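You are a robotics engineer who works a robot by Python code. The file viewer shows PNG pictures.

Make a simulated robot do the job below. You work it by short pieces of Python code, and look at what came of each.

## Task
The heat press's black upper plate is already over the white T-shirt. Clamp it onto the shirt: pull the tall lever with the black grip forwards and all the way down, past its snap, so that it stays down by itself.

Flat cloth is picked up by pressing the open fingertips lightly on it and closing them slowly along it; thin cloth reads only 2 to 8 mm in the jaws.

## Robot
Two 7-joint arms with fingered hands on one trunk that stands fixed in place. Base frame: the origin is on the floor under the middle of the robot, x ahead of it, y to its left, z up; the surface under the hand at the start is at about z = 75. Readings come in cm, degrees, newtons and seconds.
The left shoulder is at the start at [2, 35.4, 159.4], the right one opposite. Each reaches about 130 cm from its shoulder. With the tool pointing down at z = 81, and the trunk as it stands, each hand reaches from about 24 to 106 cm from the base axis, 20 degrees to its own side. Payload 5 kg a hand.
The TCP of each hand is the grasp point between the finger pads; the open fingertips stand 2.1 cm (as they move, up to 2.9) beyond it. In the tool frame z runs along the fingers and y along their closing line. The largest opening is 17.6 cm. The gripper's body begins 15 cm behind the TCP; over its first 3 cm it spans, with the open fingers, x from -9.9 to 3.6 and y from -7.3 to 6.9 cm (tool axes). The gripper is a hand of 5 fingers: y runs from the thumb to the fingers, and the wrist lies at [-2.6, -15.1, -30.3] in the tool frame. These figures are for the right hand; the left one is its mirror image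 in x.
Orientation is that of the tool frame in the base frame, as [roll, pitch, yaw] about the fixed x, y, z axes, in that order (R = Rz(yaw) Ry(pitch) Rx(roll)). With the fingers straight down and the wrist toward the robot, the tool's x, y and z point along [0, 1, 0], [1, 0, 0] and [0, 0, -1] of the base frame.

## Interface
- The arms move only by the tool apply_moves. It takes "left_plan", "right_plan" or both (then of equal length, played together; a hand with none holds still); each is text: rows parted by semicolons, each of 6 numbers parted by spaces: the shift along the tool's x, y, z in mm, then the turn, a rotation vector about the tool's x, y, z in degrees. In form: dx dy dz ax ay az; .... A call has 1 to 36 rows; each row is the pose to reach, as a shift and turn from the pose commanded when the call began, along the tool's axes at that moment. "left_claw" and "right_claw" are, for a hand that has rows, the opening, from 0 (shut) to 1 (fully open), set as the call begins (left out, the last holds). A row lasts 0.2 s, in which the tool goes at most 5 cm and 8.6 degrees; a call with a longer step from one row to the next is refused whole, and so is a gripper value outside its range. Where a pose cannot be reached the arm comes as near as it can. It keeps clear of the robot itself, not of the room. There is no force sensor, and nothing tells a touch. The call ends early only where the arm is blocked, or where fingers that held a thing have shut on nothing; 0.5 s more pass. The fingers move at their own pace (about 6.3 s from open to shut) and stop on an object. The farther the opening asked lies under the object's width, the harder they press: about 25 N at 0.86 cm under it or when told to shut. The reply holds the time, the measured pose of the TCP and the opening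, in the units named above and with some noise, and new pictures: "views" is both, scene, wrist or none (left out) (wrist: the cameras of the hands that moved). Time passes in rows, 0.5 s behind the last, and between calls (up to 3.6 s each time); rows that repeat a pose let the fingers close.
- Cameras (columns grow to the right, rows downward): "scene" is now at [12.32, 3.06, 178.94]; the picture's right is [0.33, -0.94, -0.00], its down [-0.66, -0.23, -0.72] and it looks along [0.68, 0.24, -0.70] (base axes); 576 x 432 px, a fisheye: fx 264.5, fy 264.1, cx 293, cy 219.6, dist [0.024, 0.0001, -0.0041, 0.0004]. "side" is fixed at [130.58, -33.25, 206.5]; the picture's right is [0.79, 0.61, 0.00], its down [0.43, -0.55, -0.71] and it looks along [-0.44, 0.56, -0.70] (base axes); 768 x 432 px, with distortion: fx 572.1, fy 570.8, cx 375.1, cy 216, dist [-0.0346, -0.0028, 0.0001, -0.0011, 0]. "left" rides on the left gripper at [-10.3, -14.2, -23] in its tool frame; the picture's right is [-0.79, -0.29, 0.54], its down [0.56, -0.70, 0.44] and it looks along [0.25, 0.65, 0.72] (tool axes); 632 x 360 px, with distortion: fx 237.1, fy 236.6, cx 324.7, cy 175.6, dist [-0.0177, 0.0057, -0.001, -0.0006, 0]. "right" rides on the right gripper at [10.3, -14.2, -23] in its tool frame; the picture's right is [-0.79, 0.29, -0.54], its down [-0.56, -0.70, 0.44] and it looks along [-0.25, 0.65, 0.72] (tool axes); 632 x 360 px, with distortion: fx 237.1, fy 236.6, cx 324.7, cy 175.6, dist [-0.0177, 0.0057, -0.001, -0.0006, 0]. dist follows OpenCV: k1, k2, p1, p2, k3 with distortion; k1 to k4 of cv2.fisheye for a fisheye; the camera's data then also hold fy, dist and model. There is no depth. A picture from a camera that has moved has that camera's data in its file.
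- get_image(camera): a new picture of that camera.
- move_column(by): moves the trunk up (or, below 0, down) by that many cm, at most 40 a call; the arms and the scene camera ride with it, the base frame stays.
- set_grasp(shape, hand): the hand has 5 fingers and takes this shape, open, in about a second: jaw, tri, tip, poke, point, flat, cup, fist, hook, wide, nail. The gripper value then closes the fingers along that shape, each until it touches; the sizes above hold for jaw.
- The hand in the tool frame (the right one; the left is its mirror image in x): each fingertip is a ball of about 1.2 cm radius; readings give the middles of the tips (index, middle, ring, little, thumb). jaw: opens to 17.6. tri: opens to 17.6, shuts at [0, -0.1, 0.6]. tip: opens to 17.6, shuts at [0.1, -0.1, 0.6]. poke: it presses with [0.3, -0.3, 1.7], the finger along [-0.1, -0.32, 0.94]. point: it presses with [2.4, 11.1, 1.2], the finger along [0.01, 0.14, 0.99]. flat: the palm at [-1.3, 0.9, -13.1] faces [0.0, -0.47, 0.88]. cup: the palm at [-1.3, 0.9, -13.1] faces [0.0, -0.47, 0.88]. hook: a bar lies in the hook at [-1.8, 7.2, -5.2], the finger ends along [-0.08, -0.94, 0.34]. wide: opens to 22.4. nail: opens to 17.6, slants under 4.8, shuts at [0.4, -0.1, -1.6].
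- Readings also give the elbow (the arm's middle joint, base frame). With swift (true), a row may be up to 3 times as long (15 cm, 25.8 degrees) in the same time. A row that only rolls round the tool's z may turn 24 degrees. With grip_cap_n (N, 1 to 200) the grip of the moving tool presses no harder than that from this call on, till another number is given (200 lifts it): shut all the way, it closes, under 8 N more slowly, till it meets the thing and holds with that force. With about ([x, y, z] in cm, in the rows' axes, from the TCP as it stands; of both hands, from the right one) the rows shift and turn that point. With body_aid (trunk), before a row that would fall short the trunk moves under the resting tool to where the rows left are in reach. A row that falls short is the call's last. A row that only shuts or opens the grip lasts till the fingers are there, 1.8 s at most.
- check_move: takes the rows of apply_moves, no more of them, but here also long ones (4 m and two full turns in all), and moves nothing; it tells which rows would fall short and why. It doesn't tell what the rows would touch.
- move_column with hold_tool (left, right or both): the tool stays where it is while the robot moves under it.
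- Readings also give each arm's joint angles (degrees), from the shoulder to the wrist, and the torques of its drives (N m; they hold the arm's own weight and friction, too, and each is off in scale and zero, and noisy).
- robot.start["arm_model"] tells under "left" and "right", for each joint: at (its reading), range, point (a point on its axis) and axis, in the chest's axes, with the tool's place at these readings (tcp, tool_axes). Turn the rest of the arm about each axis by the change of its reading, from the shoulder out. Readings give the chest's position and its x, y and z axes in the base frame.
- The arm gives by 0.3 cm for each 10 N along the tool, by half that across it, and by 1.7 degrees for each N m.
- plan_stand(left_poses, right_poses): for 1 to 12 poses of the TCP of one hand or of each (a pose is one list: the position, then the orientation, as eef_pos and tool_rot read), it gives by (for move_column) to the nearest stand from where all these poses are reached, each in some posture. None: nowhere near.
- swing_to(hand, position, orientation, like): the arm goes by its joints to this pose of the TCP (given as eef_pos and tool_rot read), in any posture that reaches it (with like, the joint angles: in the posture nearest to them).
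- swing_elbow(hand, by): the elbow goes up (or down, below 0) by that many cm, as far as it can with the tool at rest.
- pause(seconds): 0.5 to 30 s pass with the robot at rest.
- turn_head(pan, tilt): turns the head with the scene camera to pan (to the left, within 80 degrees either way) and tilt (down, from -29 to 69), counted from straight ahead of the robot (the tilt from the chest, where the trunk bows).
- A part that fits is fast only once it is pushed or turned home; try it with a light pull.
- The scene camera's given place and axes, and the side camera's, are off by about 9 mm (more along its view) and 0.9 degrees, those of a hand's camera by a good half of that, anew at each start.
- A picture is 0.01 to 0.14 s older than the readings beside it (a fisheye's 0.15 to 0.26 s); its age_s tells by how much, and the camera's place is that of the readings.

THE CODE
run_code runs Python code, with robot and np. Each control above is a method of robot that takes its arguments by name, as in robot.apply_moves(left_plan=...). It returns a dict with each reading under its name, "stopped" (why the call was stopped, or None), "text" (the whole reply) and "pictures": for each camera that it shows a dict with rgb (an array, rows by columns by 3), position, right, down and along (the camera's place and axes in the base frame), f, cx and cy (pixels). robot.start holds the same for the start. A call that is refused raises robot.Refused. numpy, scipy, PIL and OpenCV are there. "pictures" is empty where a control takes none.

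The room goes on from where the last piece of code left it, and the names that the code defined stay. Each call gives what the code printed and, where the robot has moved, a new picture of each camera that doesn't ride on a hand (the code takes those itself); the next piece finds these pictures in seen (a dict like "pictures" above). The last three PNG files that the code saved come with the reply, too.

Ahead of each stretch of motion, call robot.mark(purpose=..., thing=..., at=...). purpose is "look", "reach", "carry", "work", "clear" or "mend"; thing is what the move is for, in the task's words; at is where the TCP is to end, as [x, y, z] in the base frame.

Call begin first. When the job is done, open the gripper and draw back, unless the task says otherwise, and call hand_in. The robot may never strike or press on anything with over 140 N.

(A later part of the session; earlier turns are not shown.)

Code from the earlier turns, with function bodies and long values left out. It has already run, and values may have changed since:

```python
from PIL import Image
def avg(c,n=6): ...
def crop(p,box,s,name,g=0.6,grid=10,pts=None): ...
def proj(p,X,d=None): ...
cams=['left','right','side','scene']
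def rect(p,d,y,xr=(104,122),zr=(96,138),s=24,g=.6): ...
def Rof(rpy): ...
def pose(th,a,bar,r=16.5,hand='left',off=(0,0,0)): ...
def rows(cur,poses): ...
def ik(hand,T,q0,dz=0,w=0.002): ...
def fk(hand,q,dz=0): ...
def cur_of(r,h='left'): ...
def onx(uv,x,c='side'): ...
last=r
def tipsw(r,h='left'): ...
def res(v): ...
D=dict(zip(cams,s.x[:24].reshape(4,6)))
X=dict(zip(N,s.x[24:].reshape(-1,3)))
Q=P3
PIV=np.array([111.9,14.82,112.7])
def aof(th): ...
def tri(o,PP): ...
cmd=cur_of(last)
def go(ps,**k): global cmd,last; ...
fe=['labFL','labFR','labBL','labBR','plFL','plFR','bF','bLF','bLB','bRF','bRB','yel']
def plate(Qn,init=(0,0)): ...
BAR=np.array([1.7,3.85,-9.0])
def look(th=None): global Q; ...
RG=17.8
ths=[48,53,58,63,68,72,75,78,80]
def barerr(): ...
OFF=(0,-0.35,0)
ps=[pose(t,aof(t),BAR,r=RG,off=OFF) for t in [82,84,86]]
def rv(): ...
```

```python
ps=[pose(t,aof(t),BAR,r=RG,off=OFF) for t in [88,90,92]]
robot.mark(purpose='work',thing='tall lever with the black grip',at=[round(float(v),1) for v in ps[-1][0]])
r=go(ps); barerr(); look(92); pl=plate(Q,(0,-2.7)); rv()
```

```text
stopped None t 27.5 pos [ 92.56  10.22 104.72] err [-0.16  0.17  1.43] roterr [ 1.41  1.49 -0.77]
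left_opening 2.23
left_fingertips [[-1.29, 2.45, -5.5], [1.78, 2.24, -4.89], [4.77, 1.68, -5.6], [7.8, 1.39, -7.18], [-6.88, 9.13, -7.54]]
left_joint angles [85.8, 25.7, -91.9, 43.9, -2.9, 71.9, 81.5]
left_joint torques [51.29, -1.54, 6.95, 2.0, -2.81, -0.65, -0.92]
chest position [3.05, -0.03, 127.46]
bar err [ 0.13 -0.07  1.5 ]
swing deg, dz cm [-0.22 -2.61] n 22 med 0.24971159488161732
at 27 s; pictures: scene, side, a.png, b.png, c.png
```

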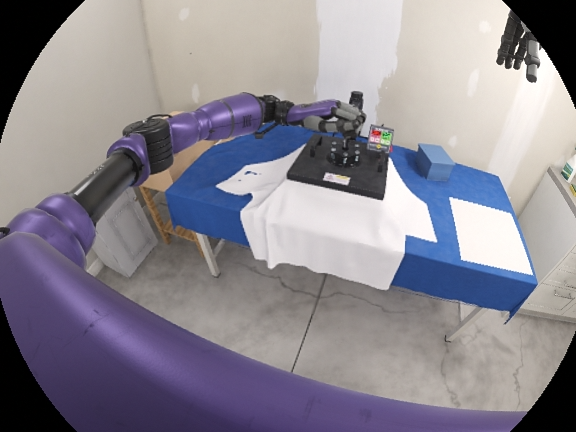

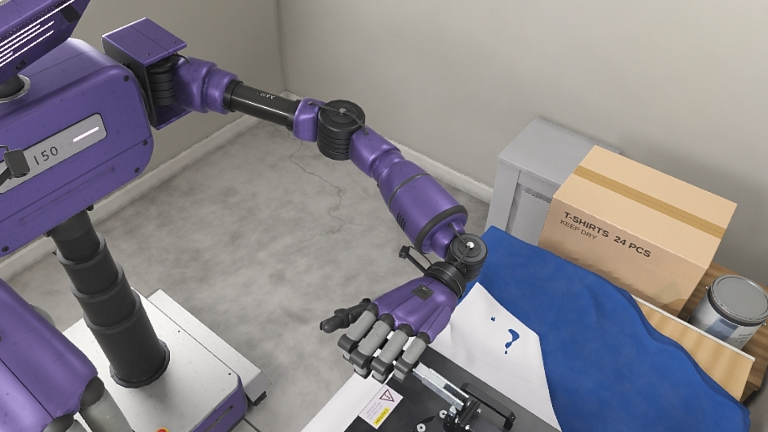

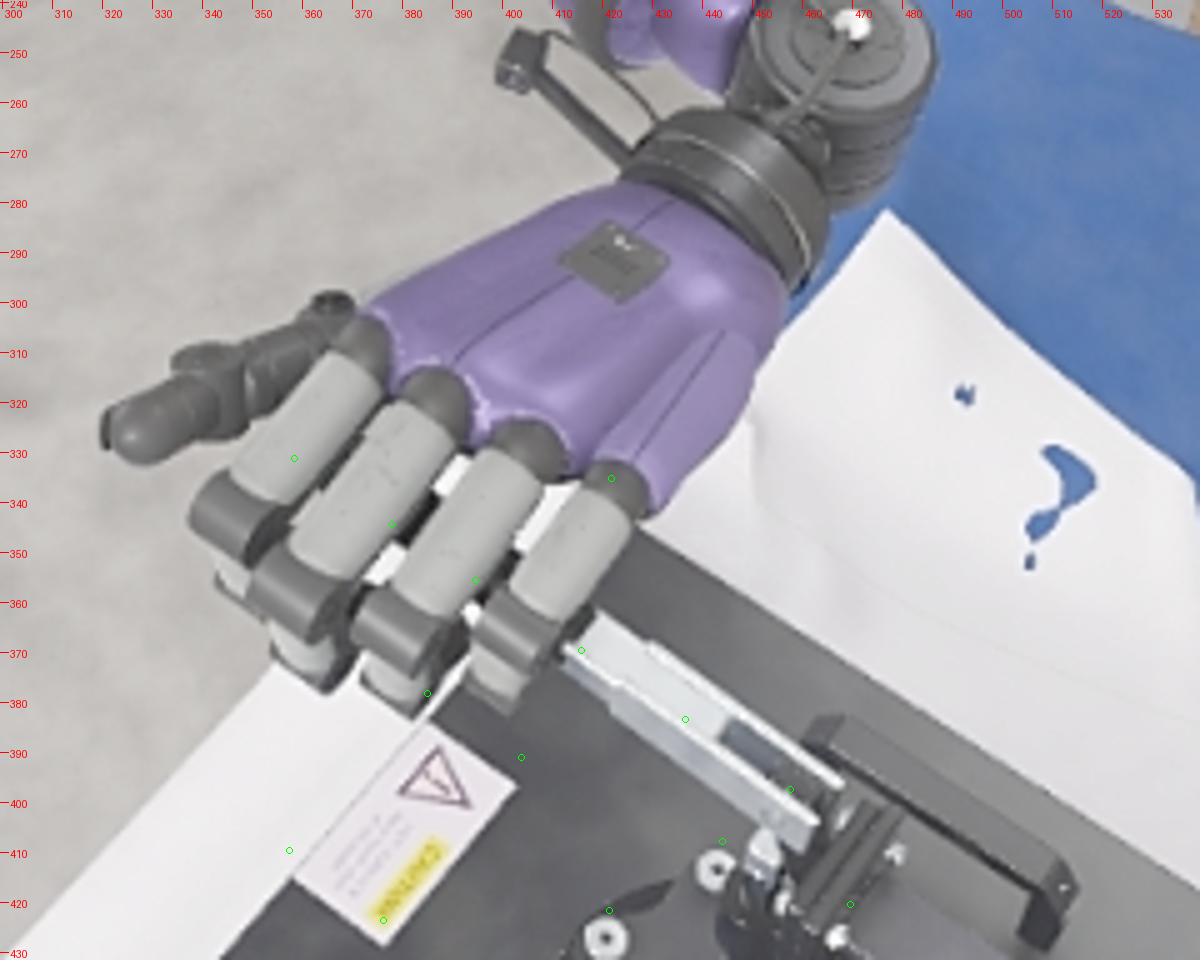

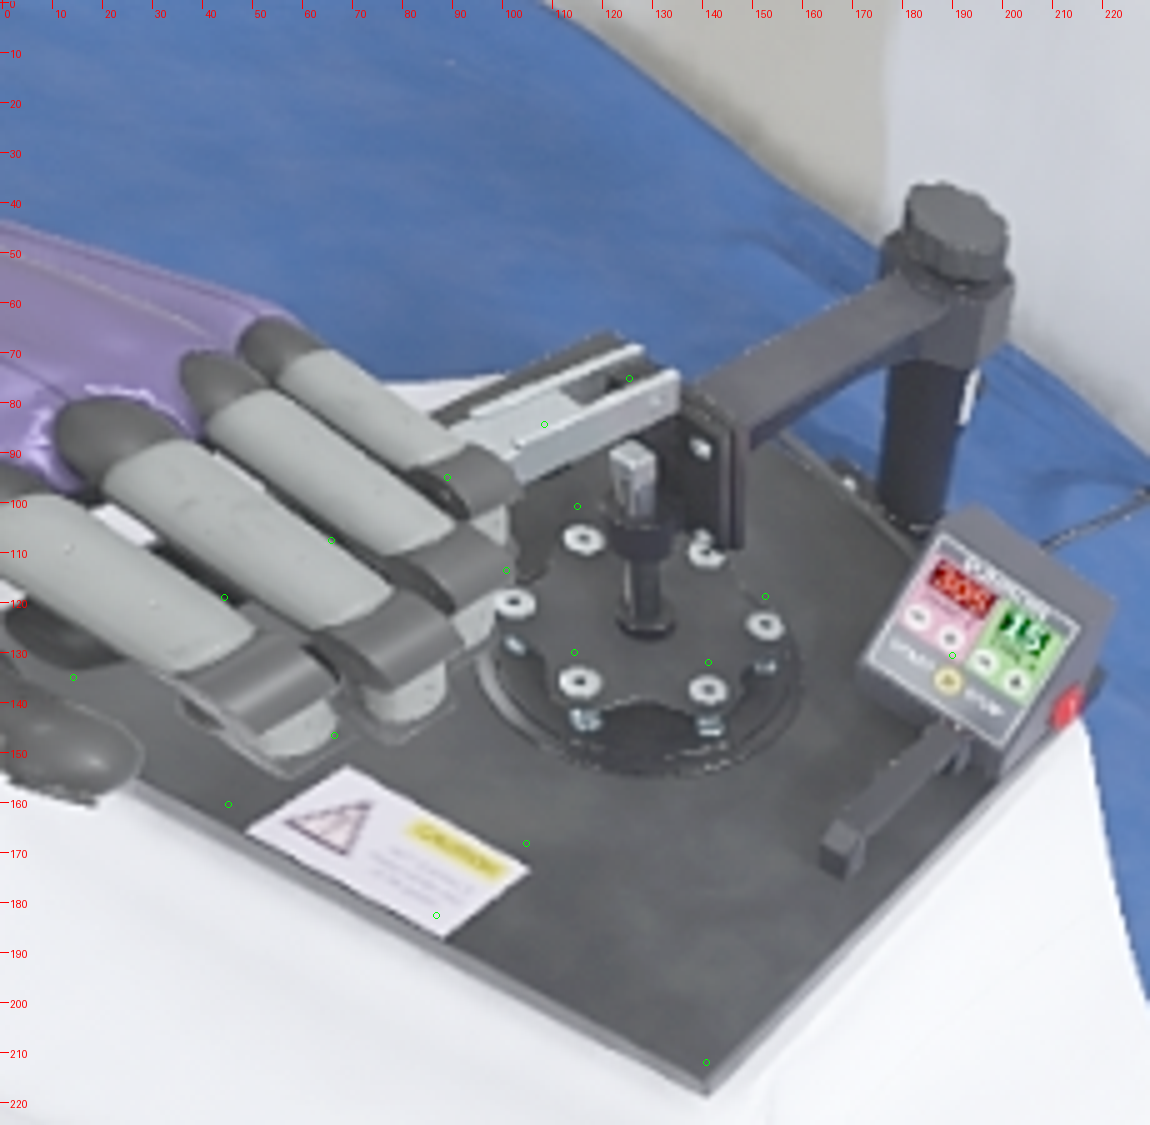

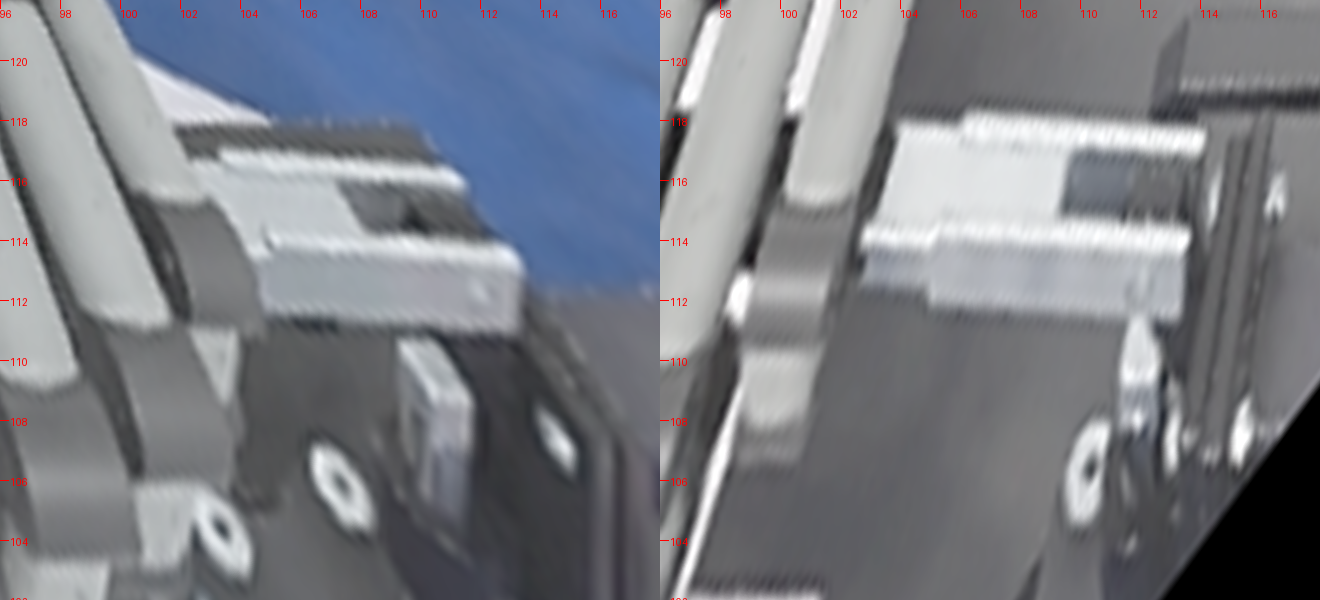

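```python
def pose2(t,tor,a=130,bar=None,r=None):
    bar=BAR if bar is None else np.array(bar); r=RG if r is None else r
    p,R=pose(t,a,bar,r=r,off=OFF); _,R2=pose(tor,a,bar,r=r,off=OFF); return p+R@bar-R2@bar,R2
ps=[pose2(t,o) for t,o in [(94,93),(96,94),(98,95)]]
robot.mark(purpose='work',thing='tall lever with the black grip',at=[round(float(v),1) for v in ps[-1][0]])
r=go(ps); barerr(); look(98); pl=plate(Q,(0,-2.7)); rv()
```

```text
stopped stopped in row 3 (left hand): the arm was blocked; the commanded pose is now the measured one t 28.8 pos [ 93.02  10.55 104.61] err [-0.32  0.5   3.24] roterr [ 3.84  3.35 -1.38]
left_opening 2.22
left_fingertips [[-1.27, 2.24, -5.46], [1.76, 2.12, -4.89], [4.77, 1.68, -5.6], [7.8, 1.39, -7.18], [-6.88, 9.13, -7.54]]
left_joint angles [87.0, 24.7, -92.3, 42.0, -5.0, 73.2, 81.8]
left_joint torques [71.61, 2.88, 19.09, 1.8, 3.74, 0.72, -0.06]
chest position [3.15, -0.02, 127.27]
bar err [ 0.3  -0.13  3.44]
swing deg, dz cm [-0.23 -2.56] n 21 med 0.22041830034072518
at 29 s; pictures: scene, side, a.png, b.png, c.png
```

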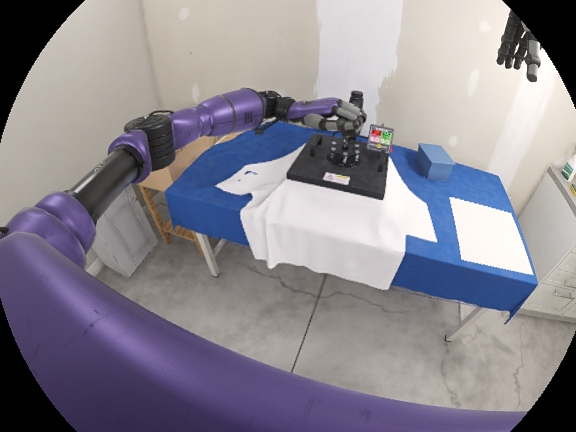

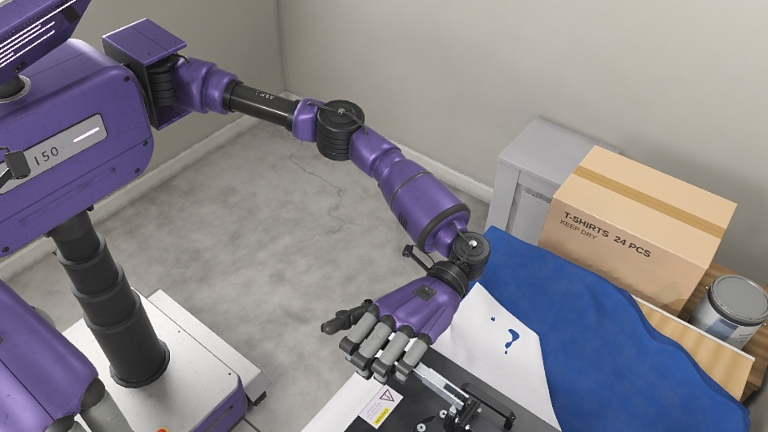

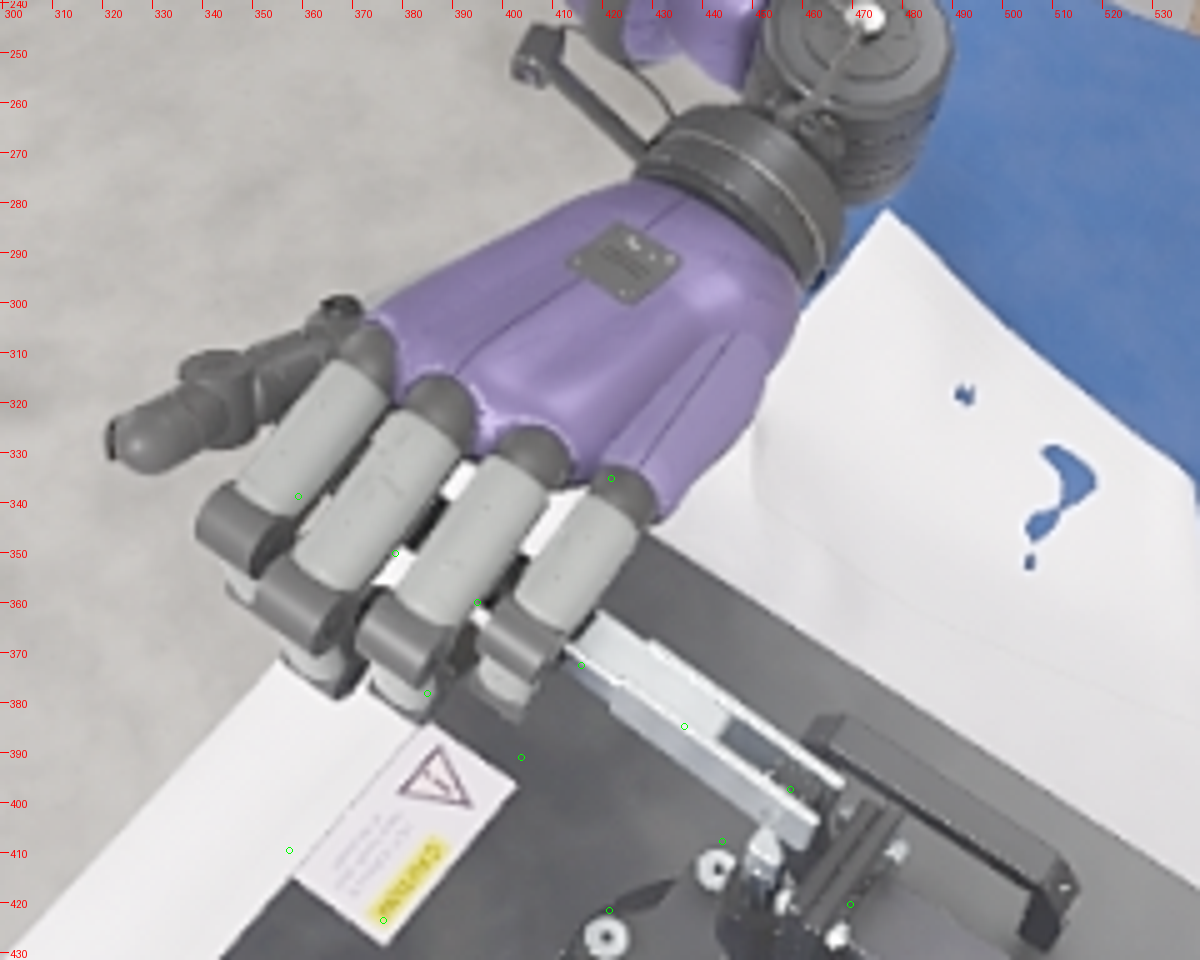

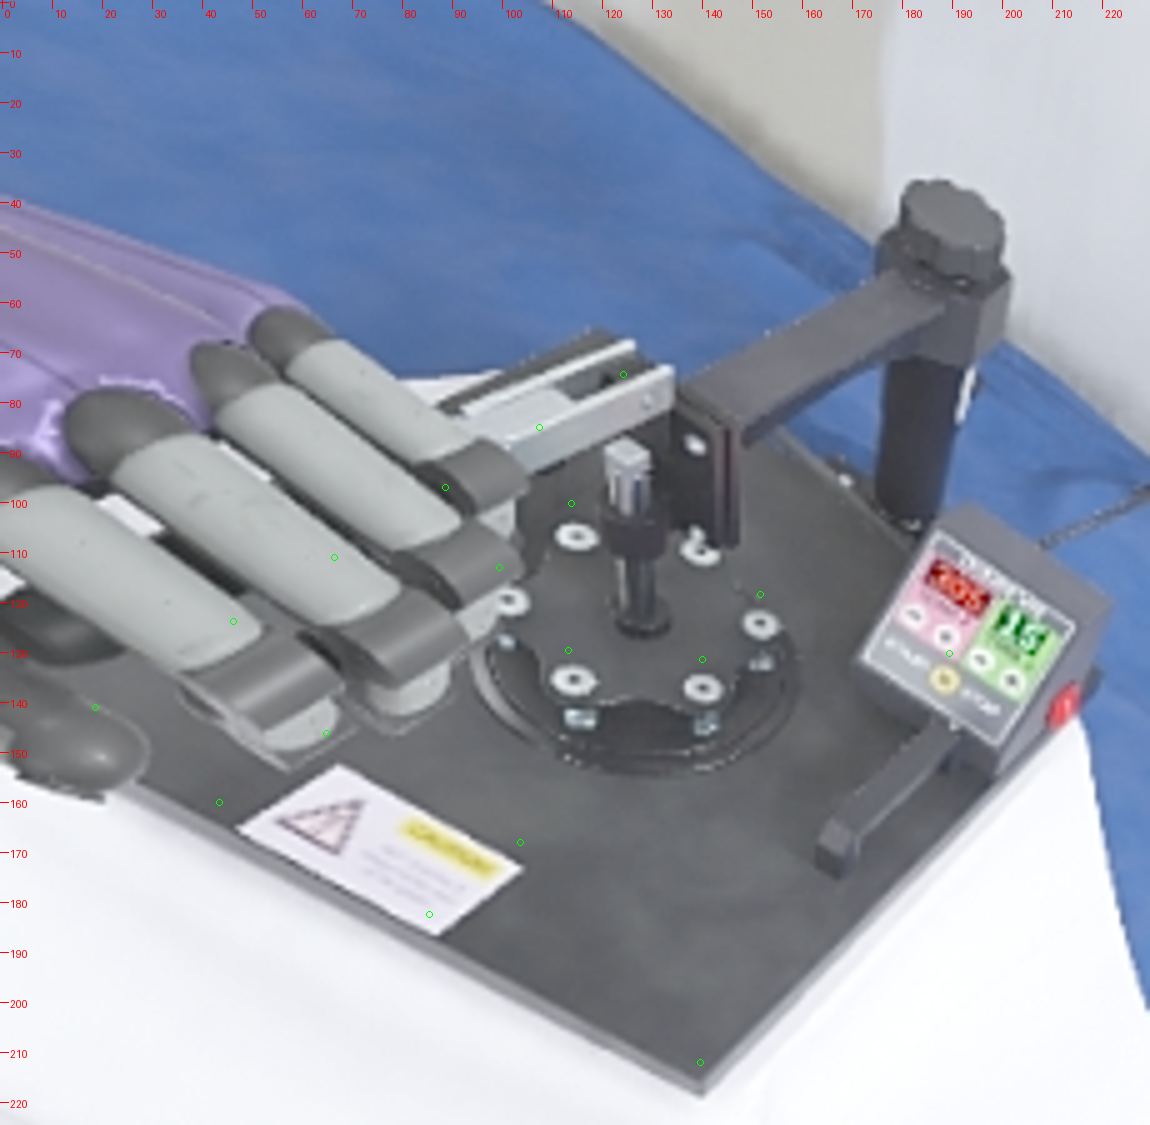

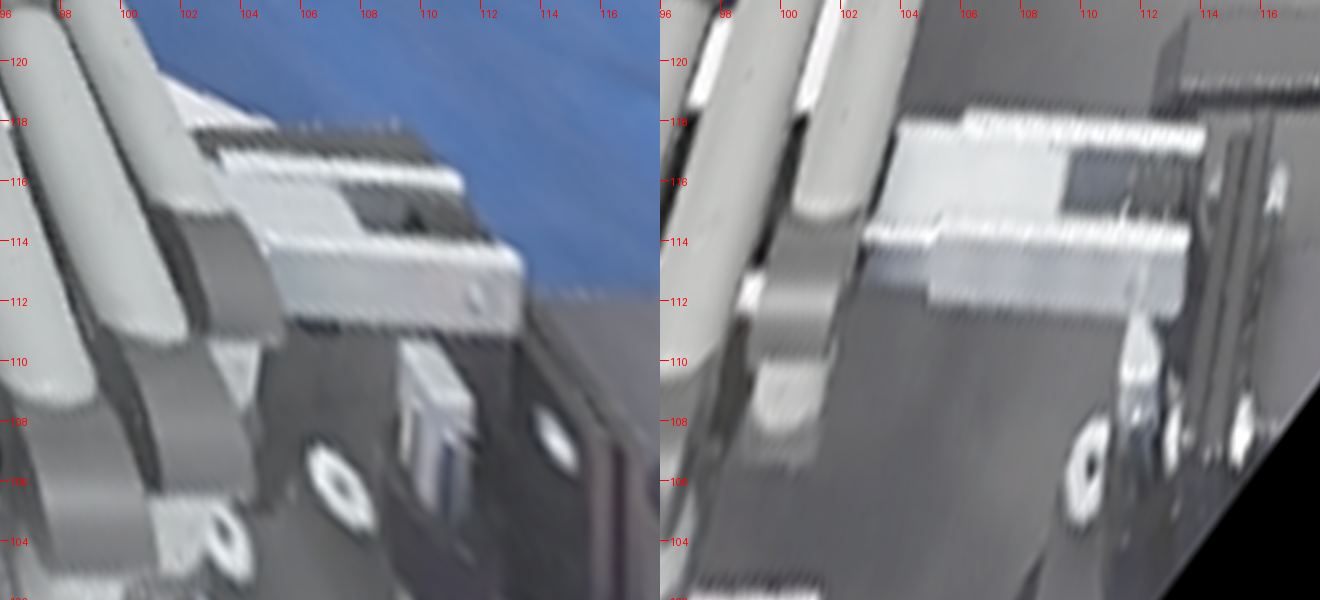

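```python
Qend=Q
cmd=cur_of(last); p0,R0=cmd
t=np.radians(86.5); B=PIV+RG*np.array([-np.sin(t),0,np.cos(t)])+[0,.15,0]; print('bar in tool',R0.T@(B-p0))
ps=[(p0+[-.15,0,.25],R0),(p0+[-.3,0,.5],R0)]
robot.mark(purpose='clear',thing='tall lever with the black grip',at=[round(float(v),1) for v in ps[-1][0]])
r=go(ps+[ps[-1]],left_claw=1.0); look(86.5); pl=plate(Q,(0,-2.7)); rv()
```

```text
bar in tool [ 1.25  3.52 -9.54]
stopped None t 30.7 pos [ 92.93  10.61 104.81] err [ 0.21  0.06 -0.3 ] roterr [-1.61 -0.46  0.45]
left_opening 3.98
left_fingertips [[-1.32, 5.75, -2.89], [1.79, 6.43, -1.69], [4.99, 5.41, -2.79], [8.09, 3.7, -5.29], [-8.59, 8.32, -7.3]]
left_joint angles [86.2, 25.4, -91.4, 43.0, -4.3, 72.6, 80.8]
left_joint torques [81.22, 1.78, 27.13, 2.7, 7.62, 0.62, 1.03]
chest position [3.17, -0.02, 127.38]
swing deg, dz cm [-0.24 -2.54] n 20 med 0.1337434975365568
at 31 s; pictures: scene, side, a.png, b.png, c.png
```

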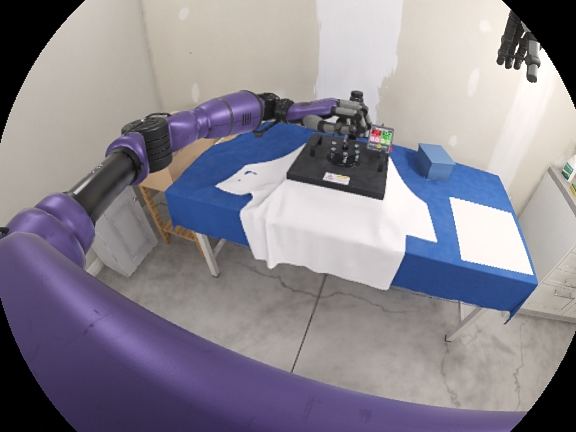

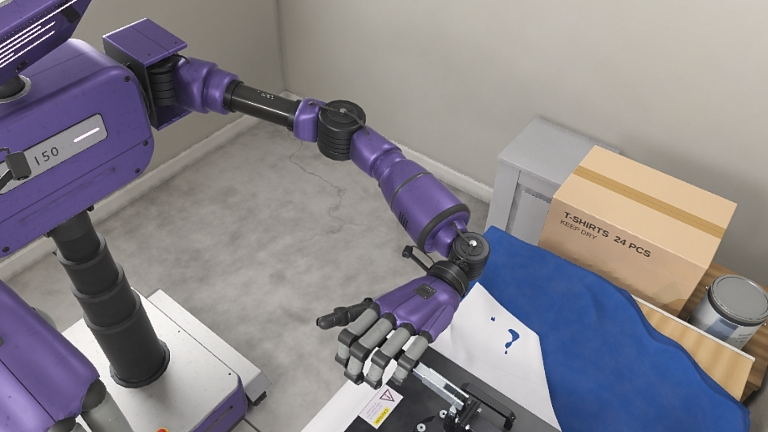

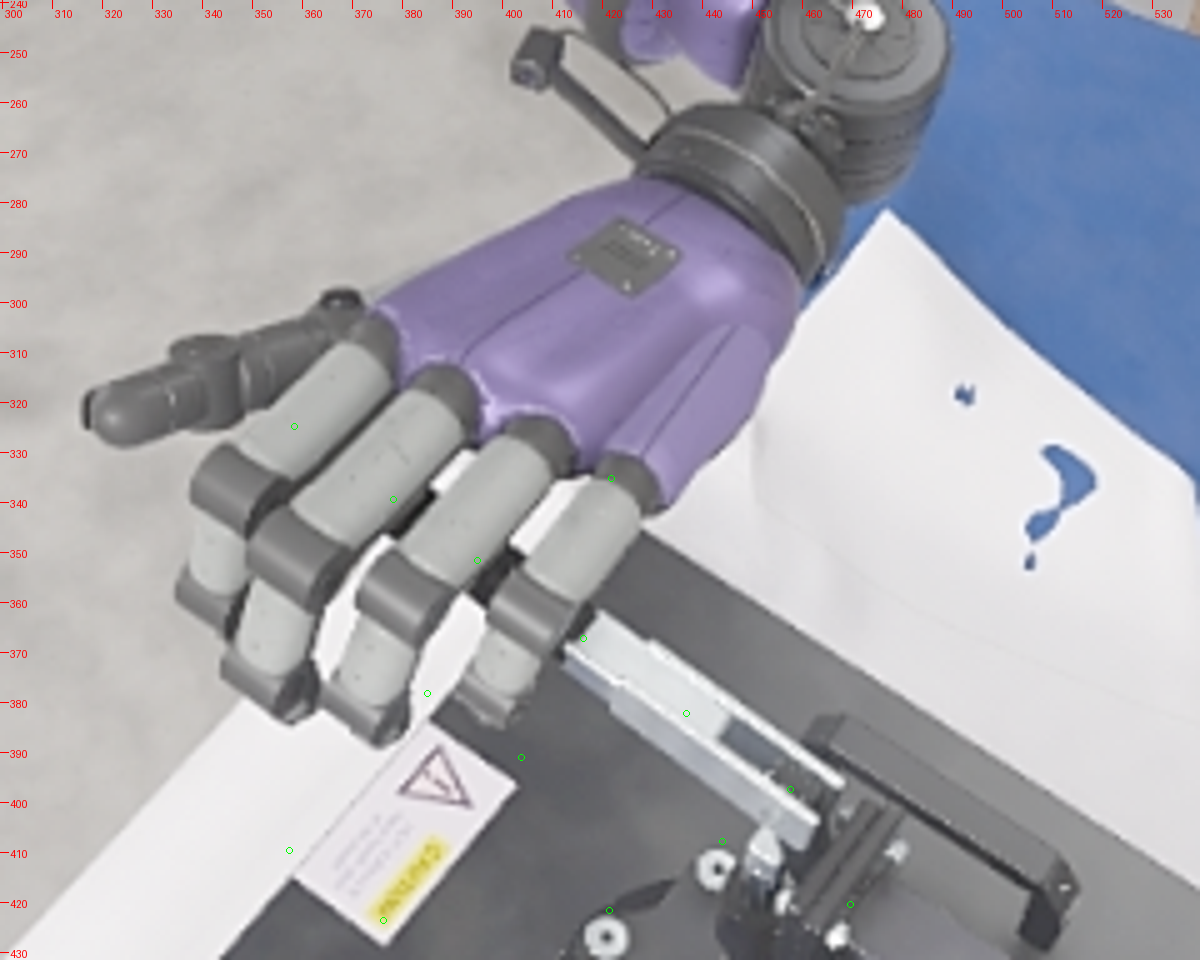

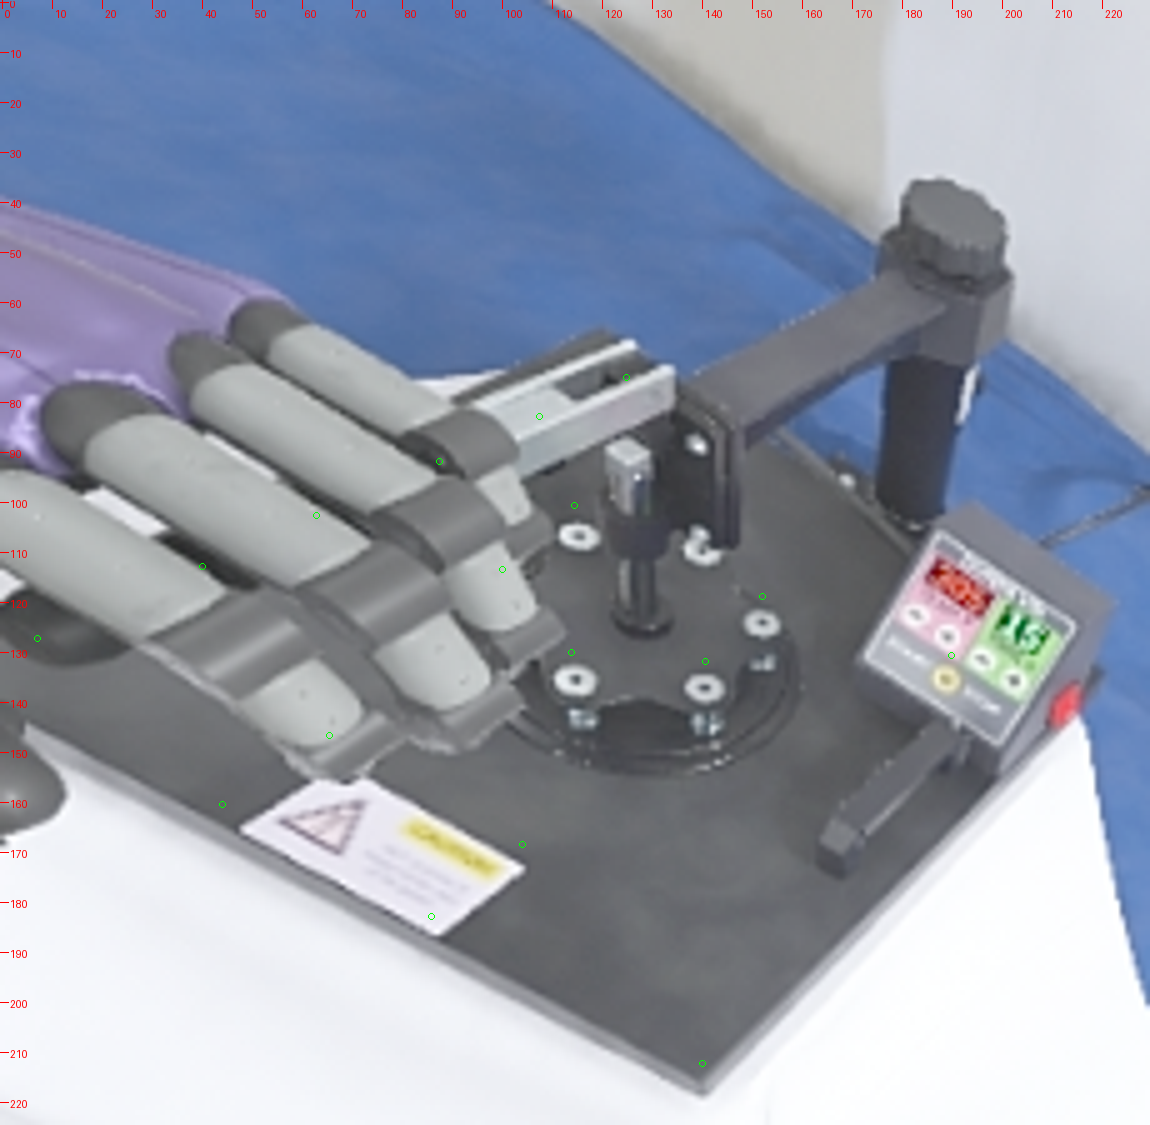

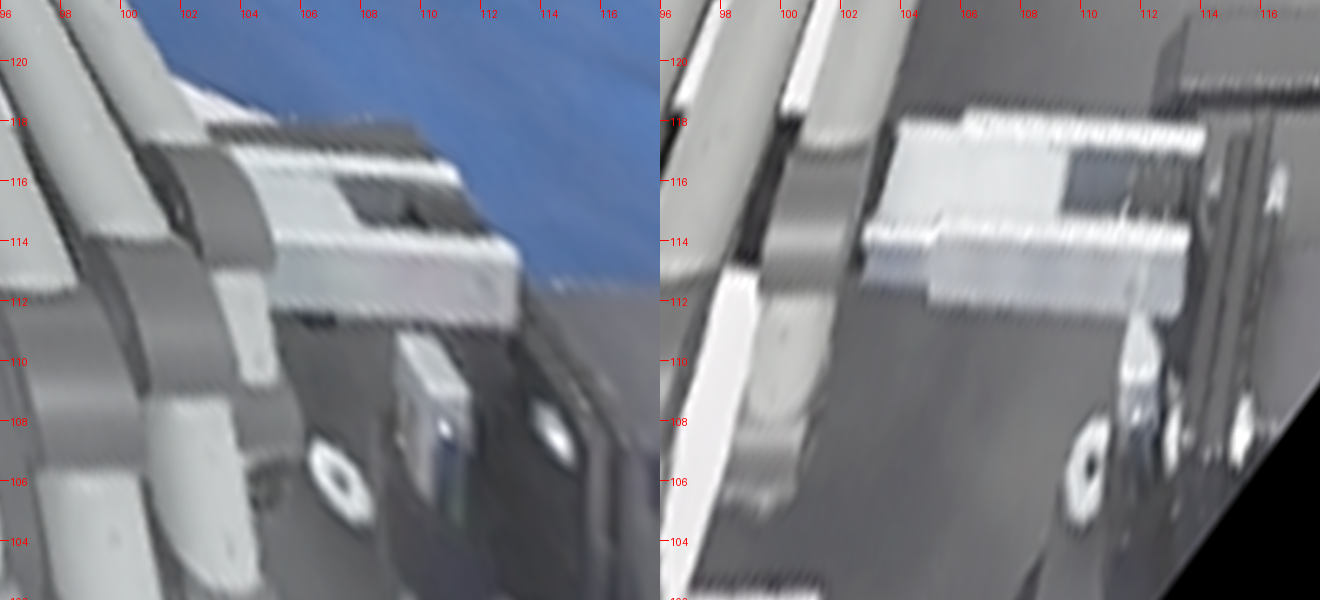

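```python
p0,R0=cur_of(last); print('bar in tool',R0.T@(B-p0))
u=np.array([-np.sin(t),0,np.cos(t)])
way=[(.6,2.8,-9.0),(2,1.7,-8.4),(4,.6,-7.3),(6.5,-.4,-5.2),(9.2,-1,-2.2),(12,-1.6,1.3),(14.5,-2.4,5),(16.8,-3.3,8.8),(18.7,-4.2,12.2),(20,-4.8,14.8),(20.5,-5,16)]
ps=[(B+k*u-R0@np.array([1.25,y,z]),R0) for k,y,z in way]
cmd=(p0,R0)
ck=robot.check_move(left_plan=rows(cmd,ps))['text']; print(ck,ps[-1][0])
if 'fall short' not in ck:
    robot.mark(purpose='clear',thing='tall lever with the black grip',at=[round(float(v),1) for v in ps[-1][0]])
    r=go(ps); look(86.5); pl=plate(Q,(0,-2.7))
```

```text
bar in tool [ 1.45  3.67 -9.24]
every row is in reach
left fingertips at the last pose, as now bent (base frame): [[70.4, 21.6, 135.5], [73.6, 20.3, 135.4], [76.8, 21.6, 135.3], [80.0, 24.7, 135.9], [63.1, 23.2, 140.1]] [ 72.06  23.5  129.43]
stopped None t 33.3 pos [ 72.08  23.28 129.38] err [ 0.02 -0.22 -0.05] roterr [ 0.09 -0.3   0.3 ]
left_opening 3.98
left_fingertips [[-1.32, 5.75, -2.89], [1.79, 6.43, -1.69], [5.06, 5.43, -2.74], [8.09, 3.7, -5.29], [-8.59, 8.32, -7.3]]
left_joint angles [104.2, 58.8, -91.2, 89.5, -5.3, 60.8, 99.5]
left_joint torques [58.33, -4.26, 34.26, -2.2, 6.7, -2.26, 0.87]
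chest position [3.12, -0.01, 127.42]
swing deg, dz cm [-0.24 -2.55] n 25 med 0.10815714867845827
at 33 s; pictures: scene, side, a.png, b.png, c.png
```

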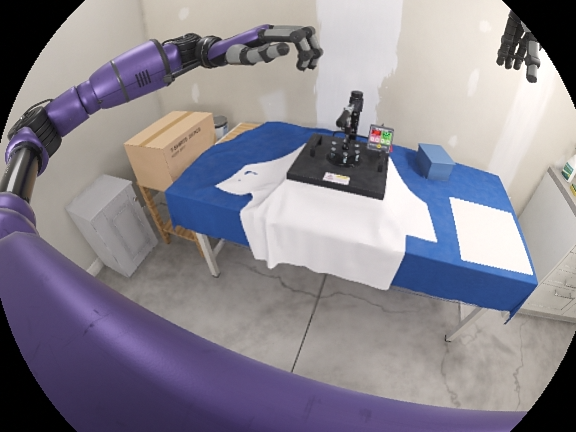

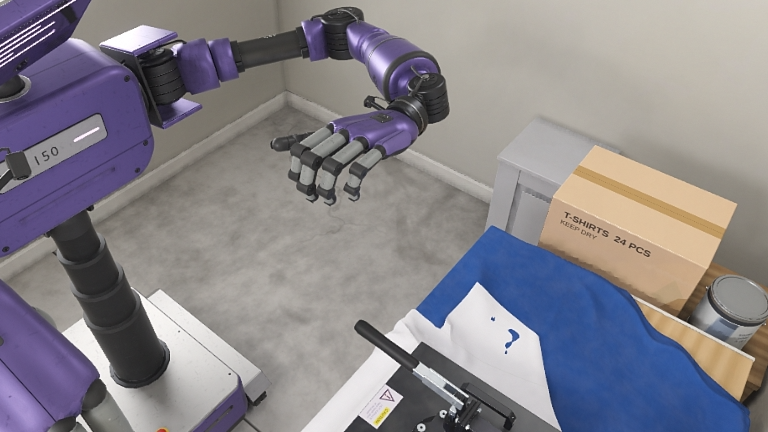

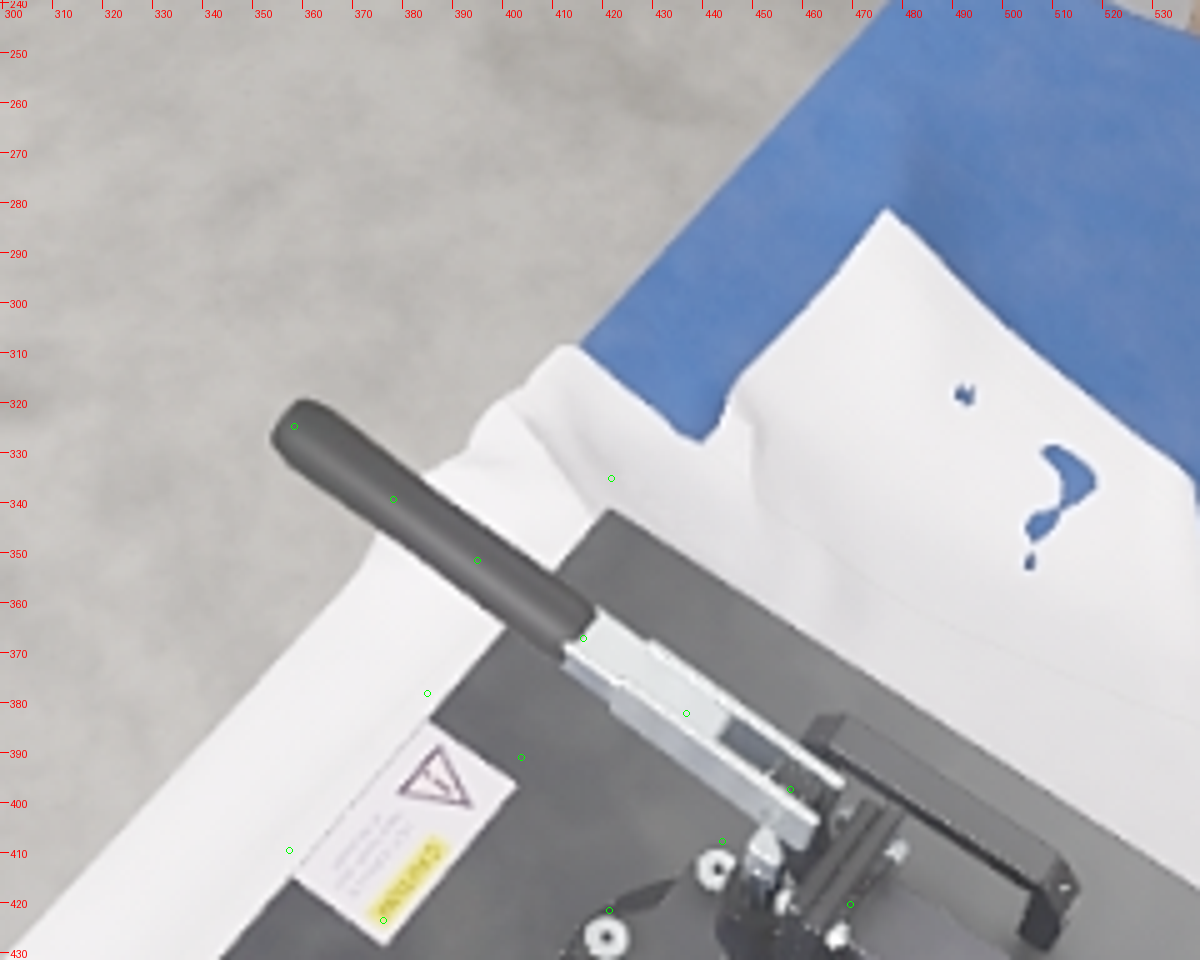

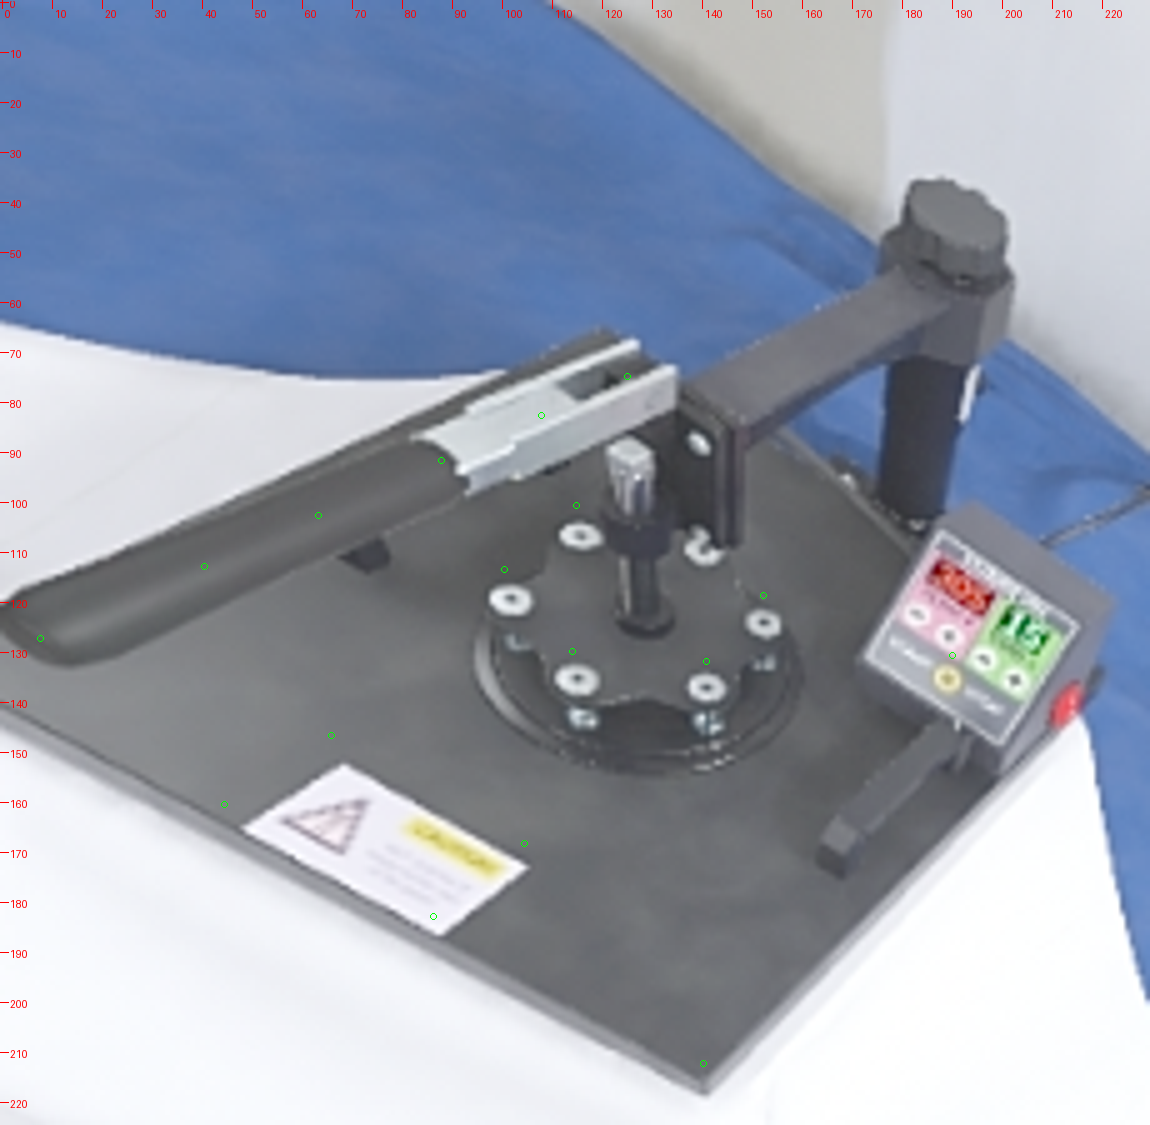

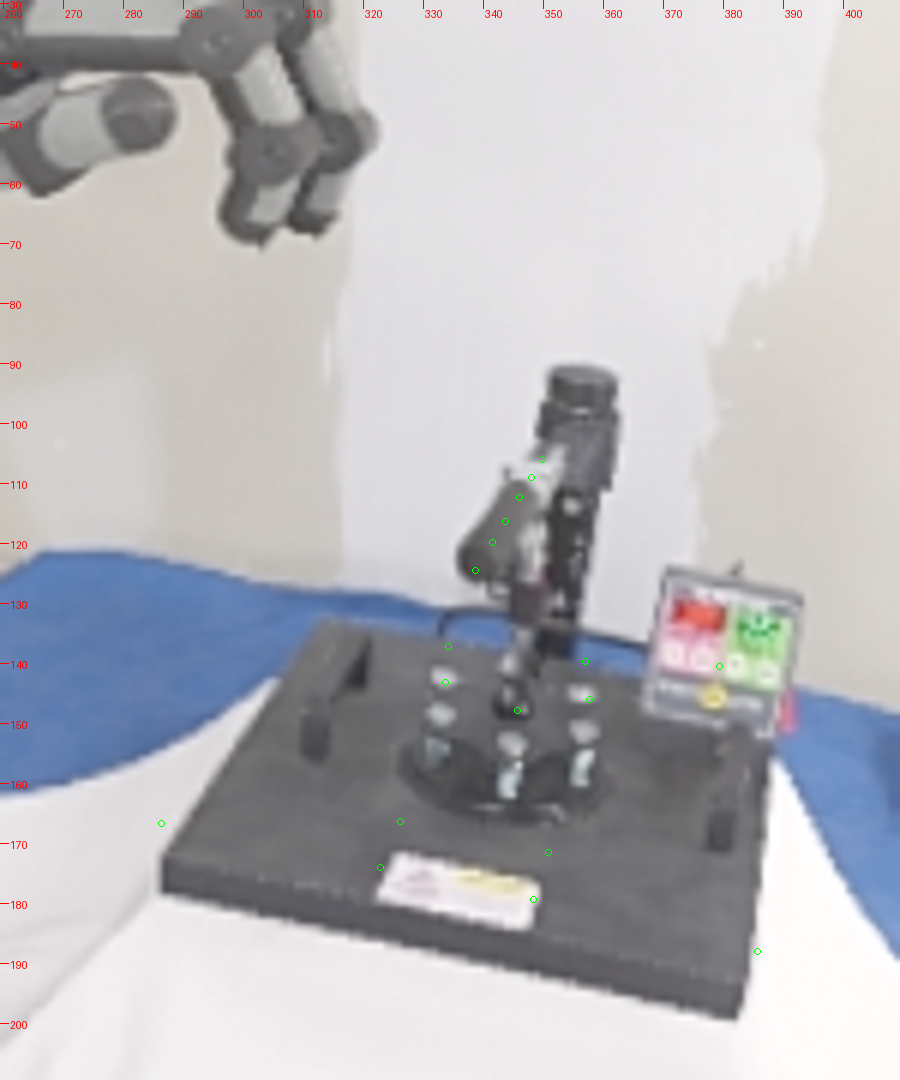

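Request:
hand_in()

```text
Handed in.
```

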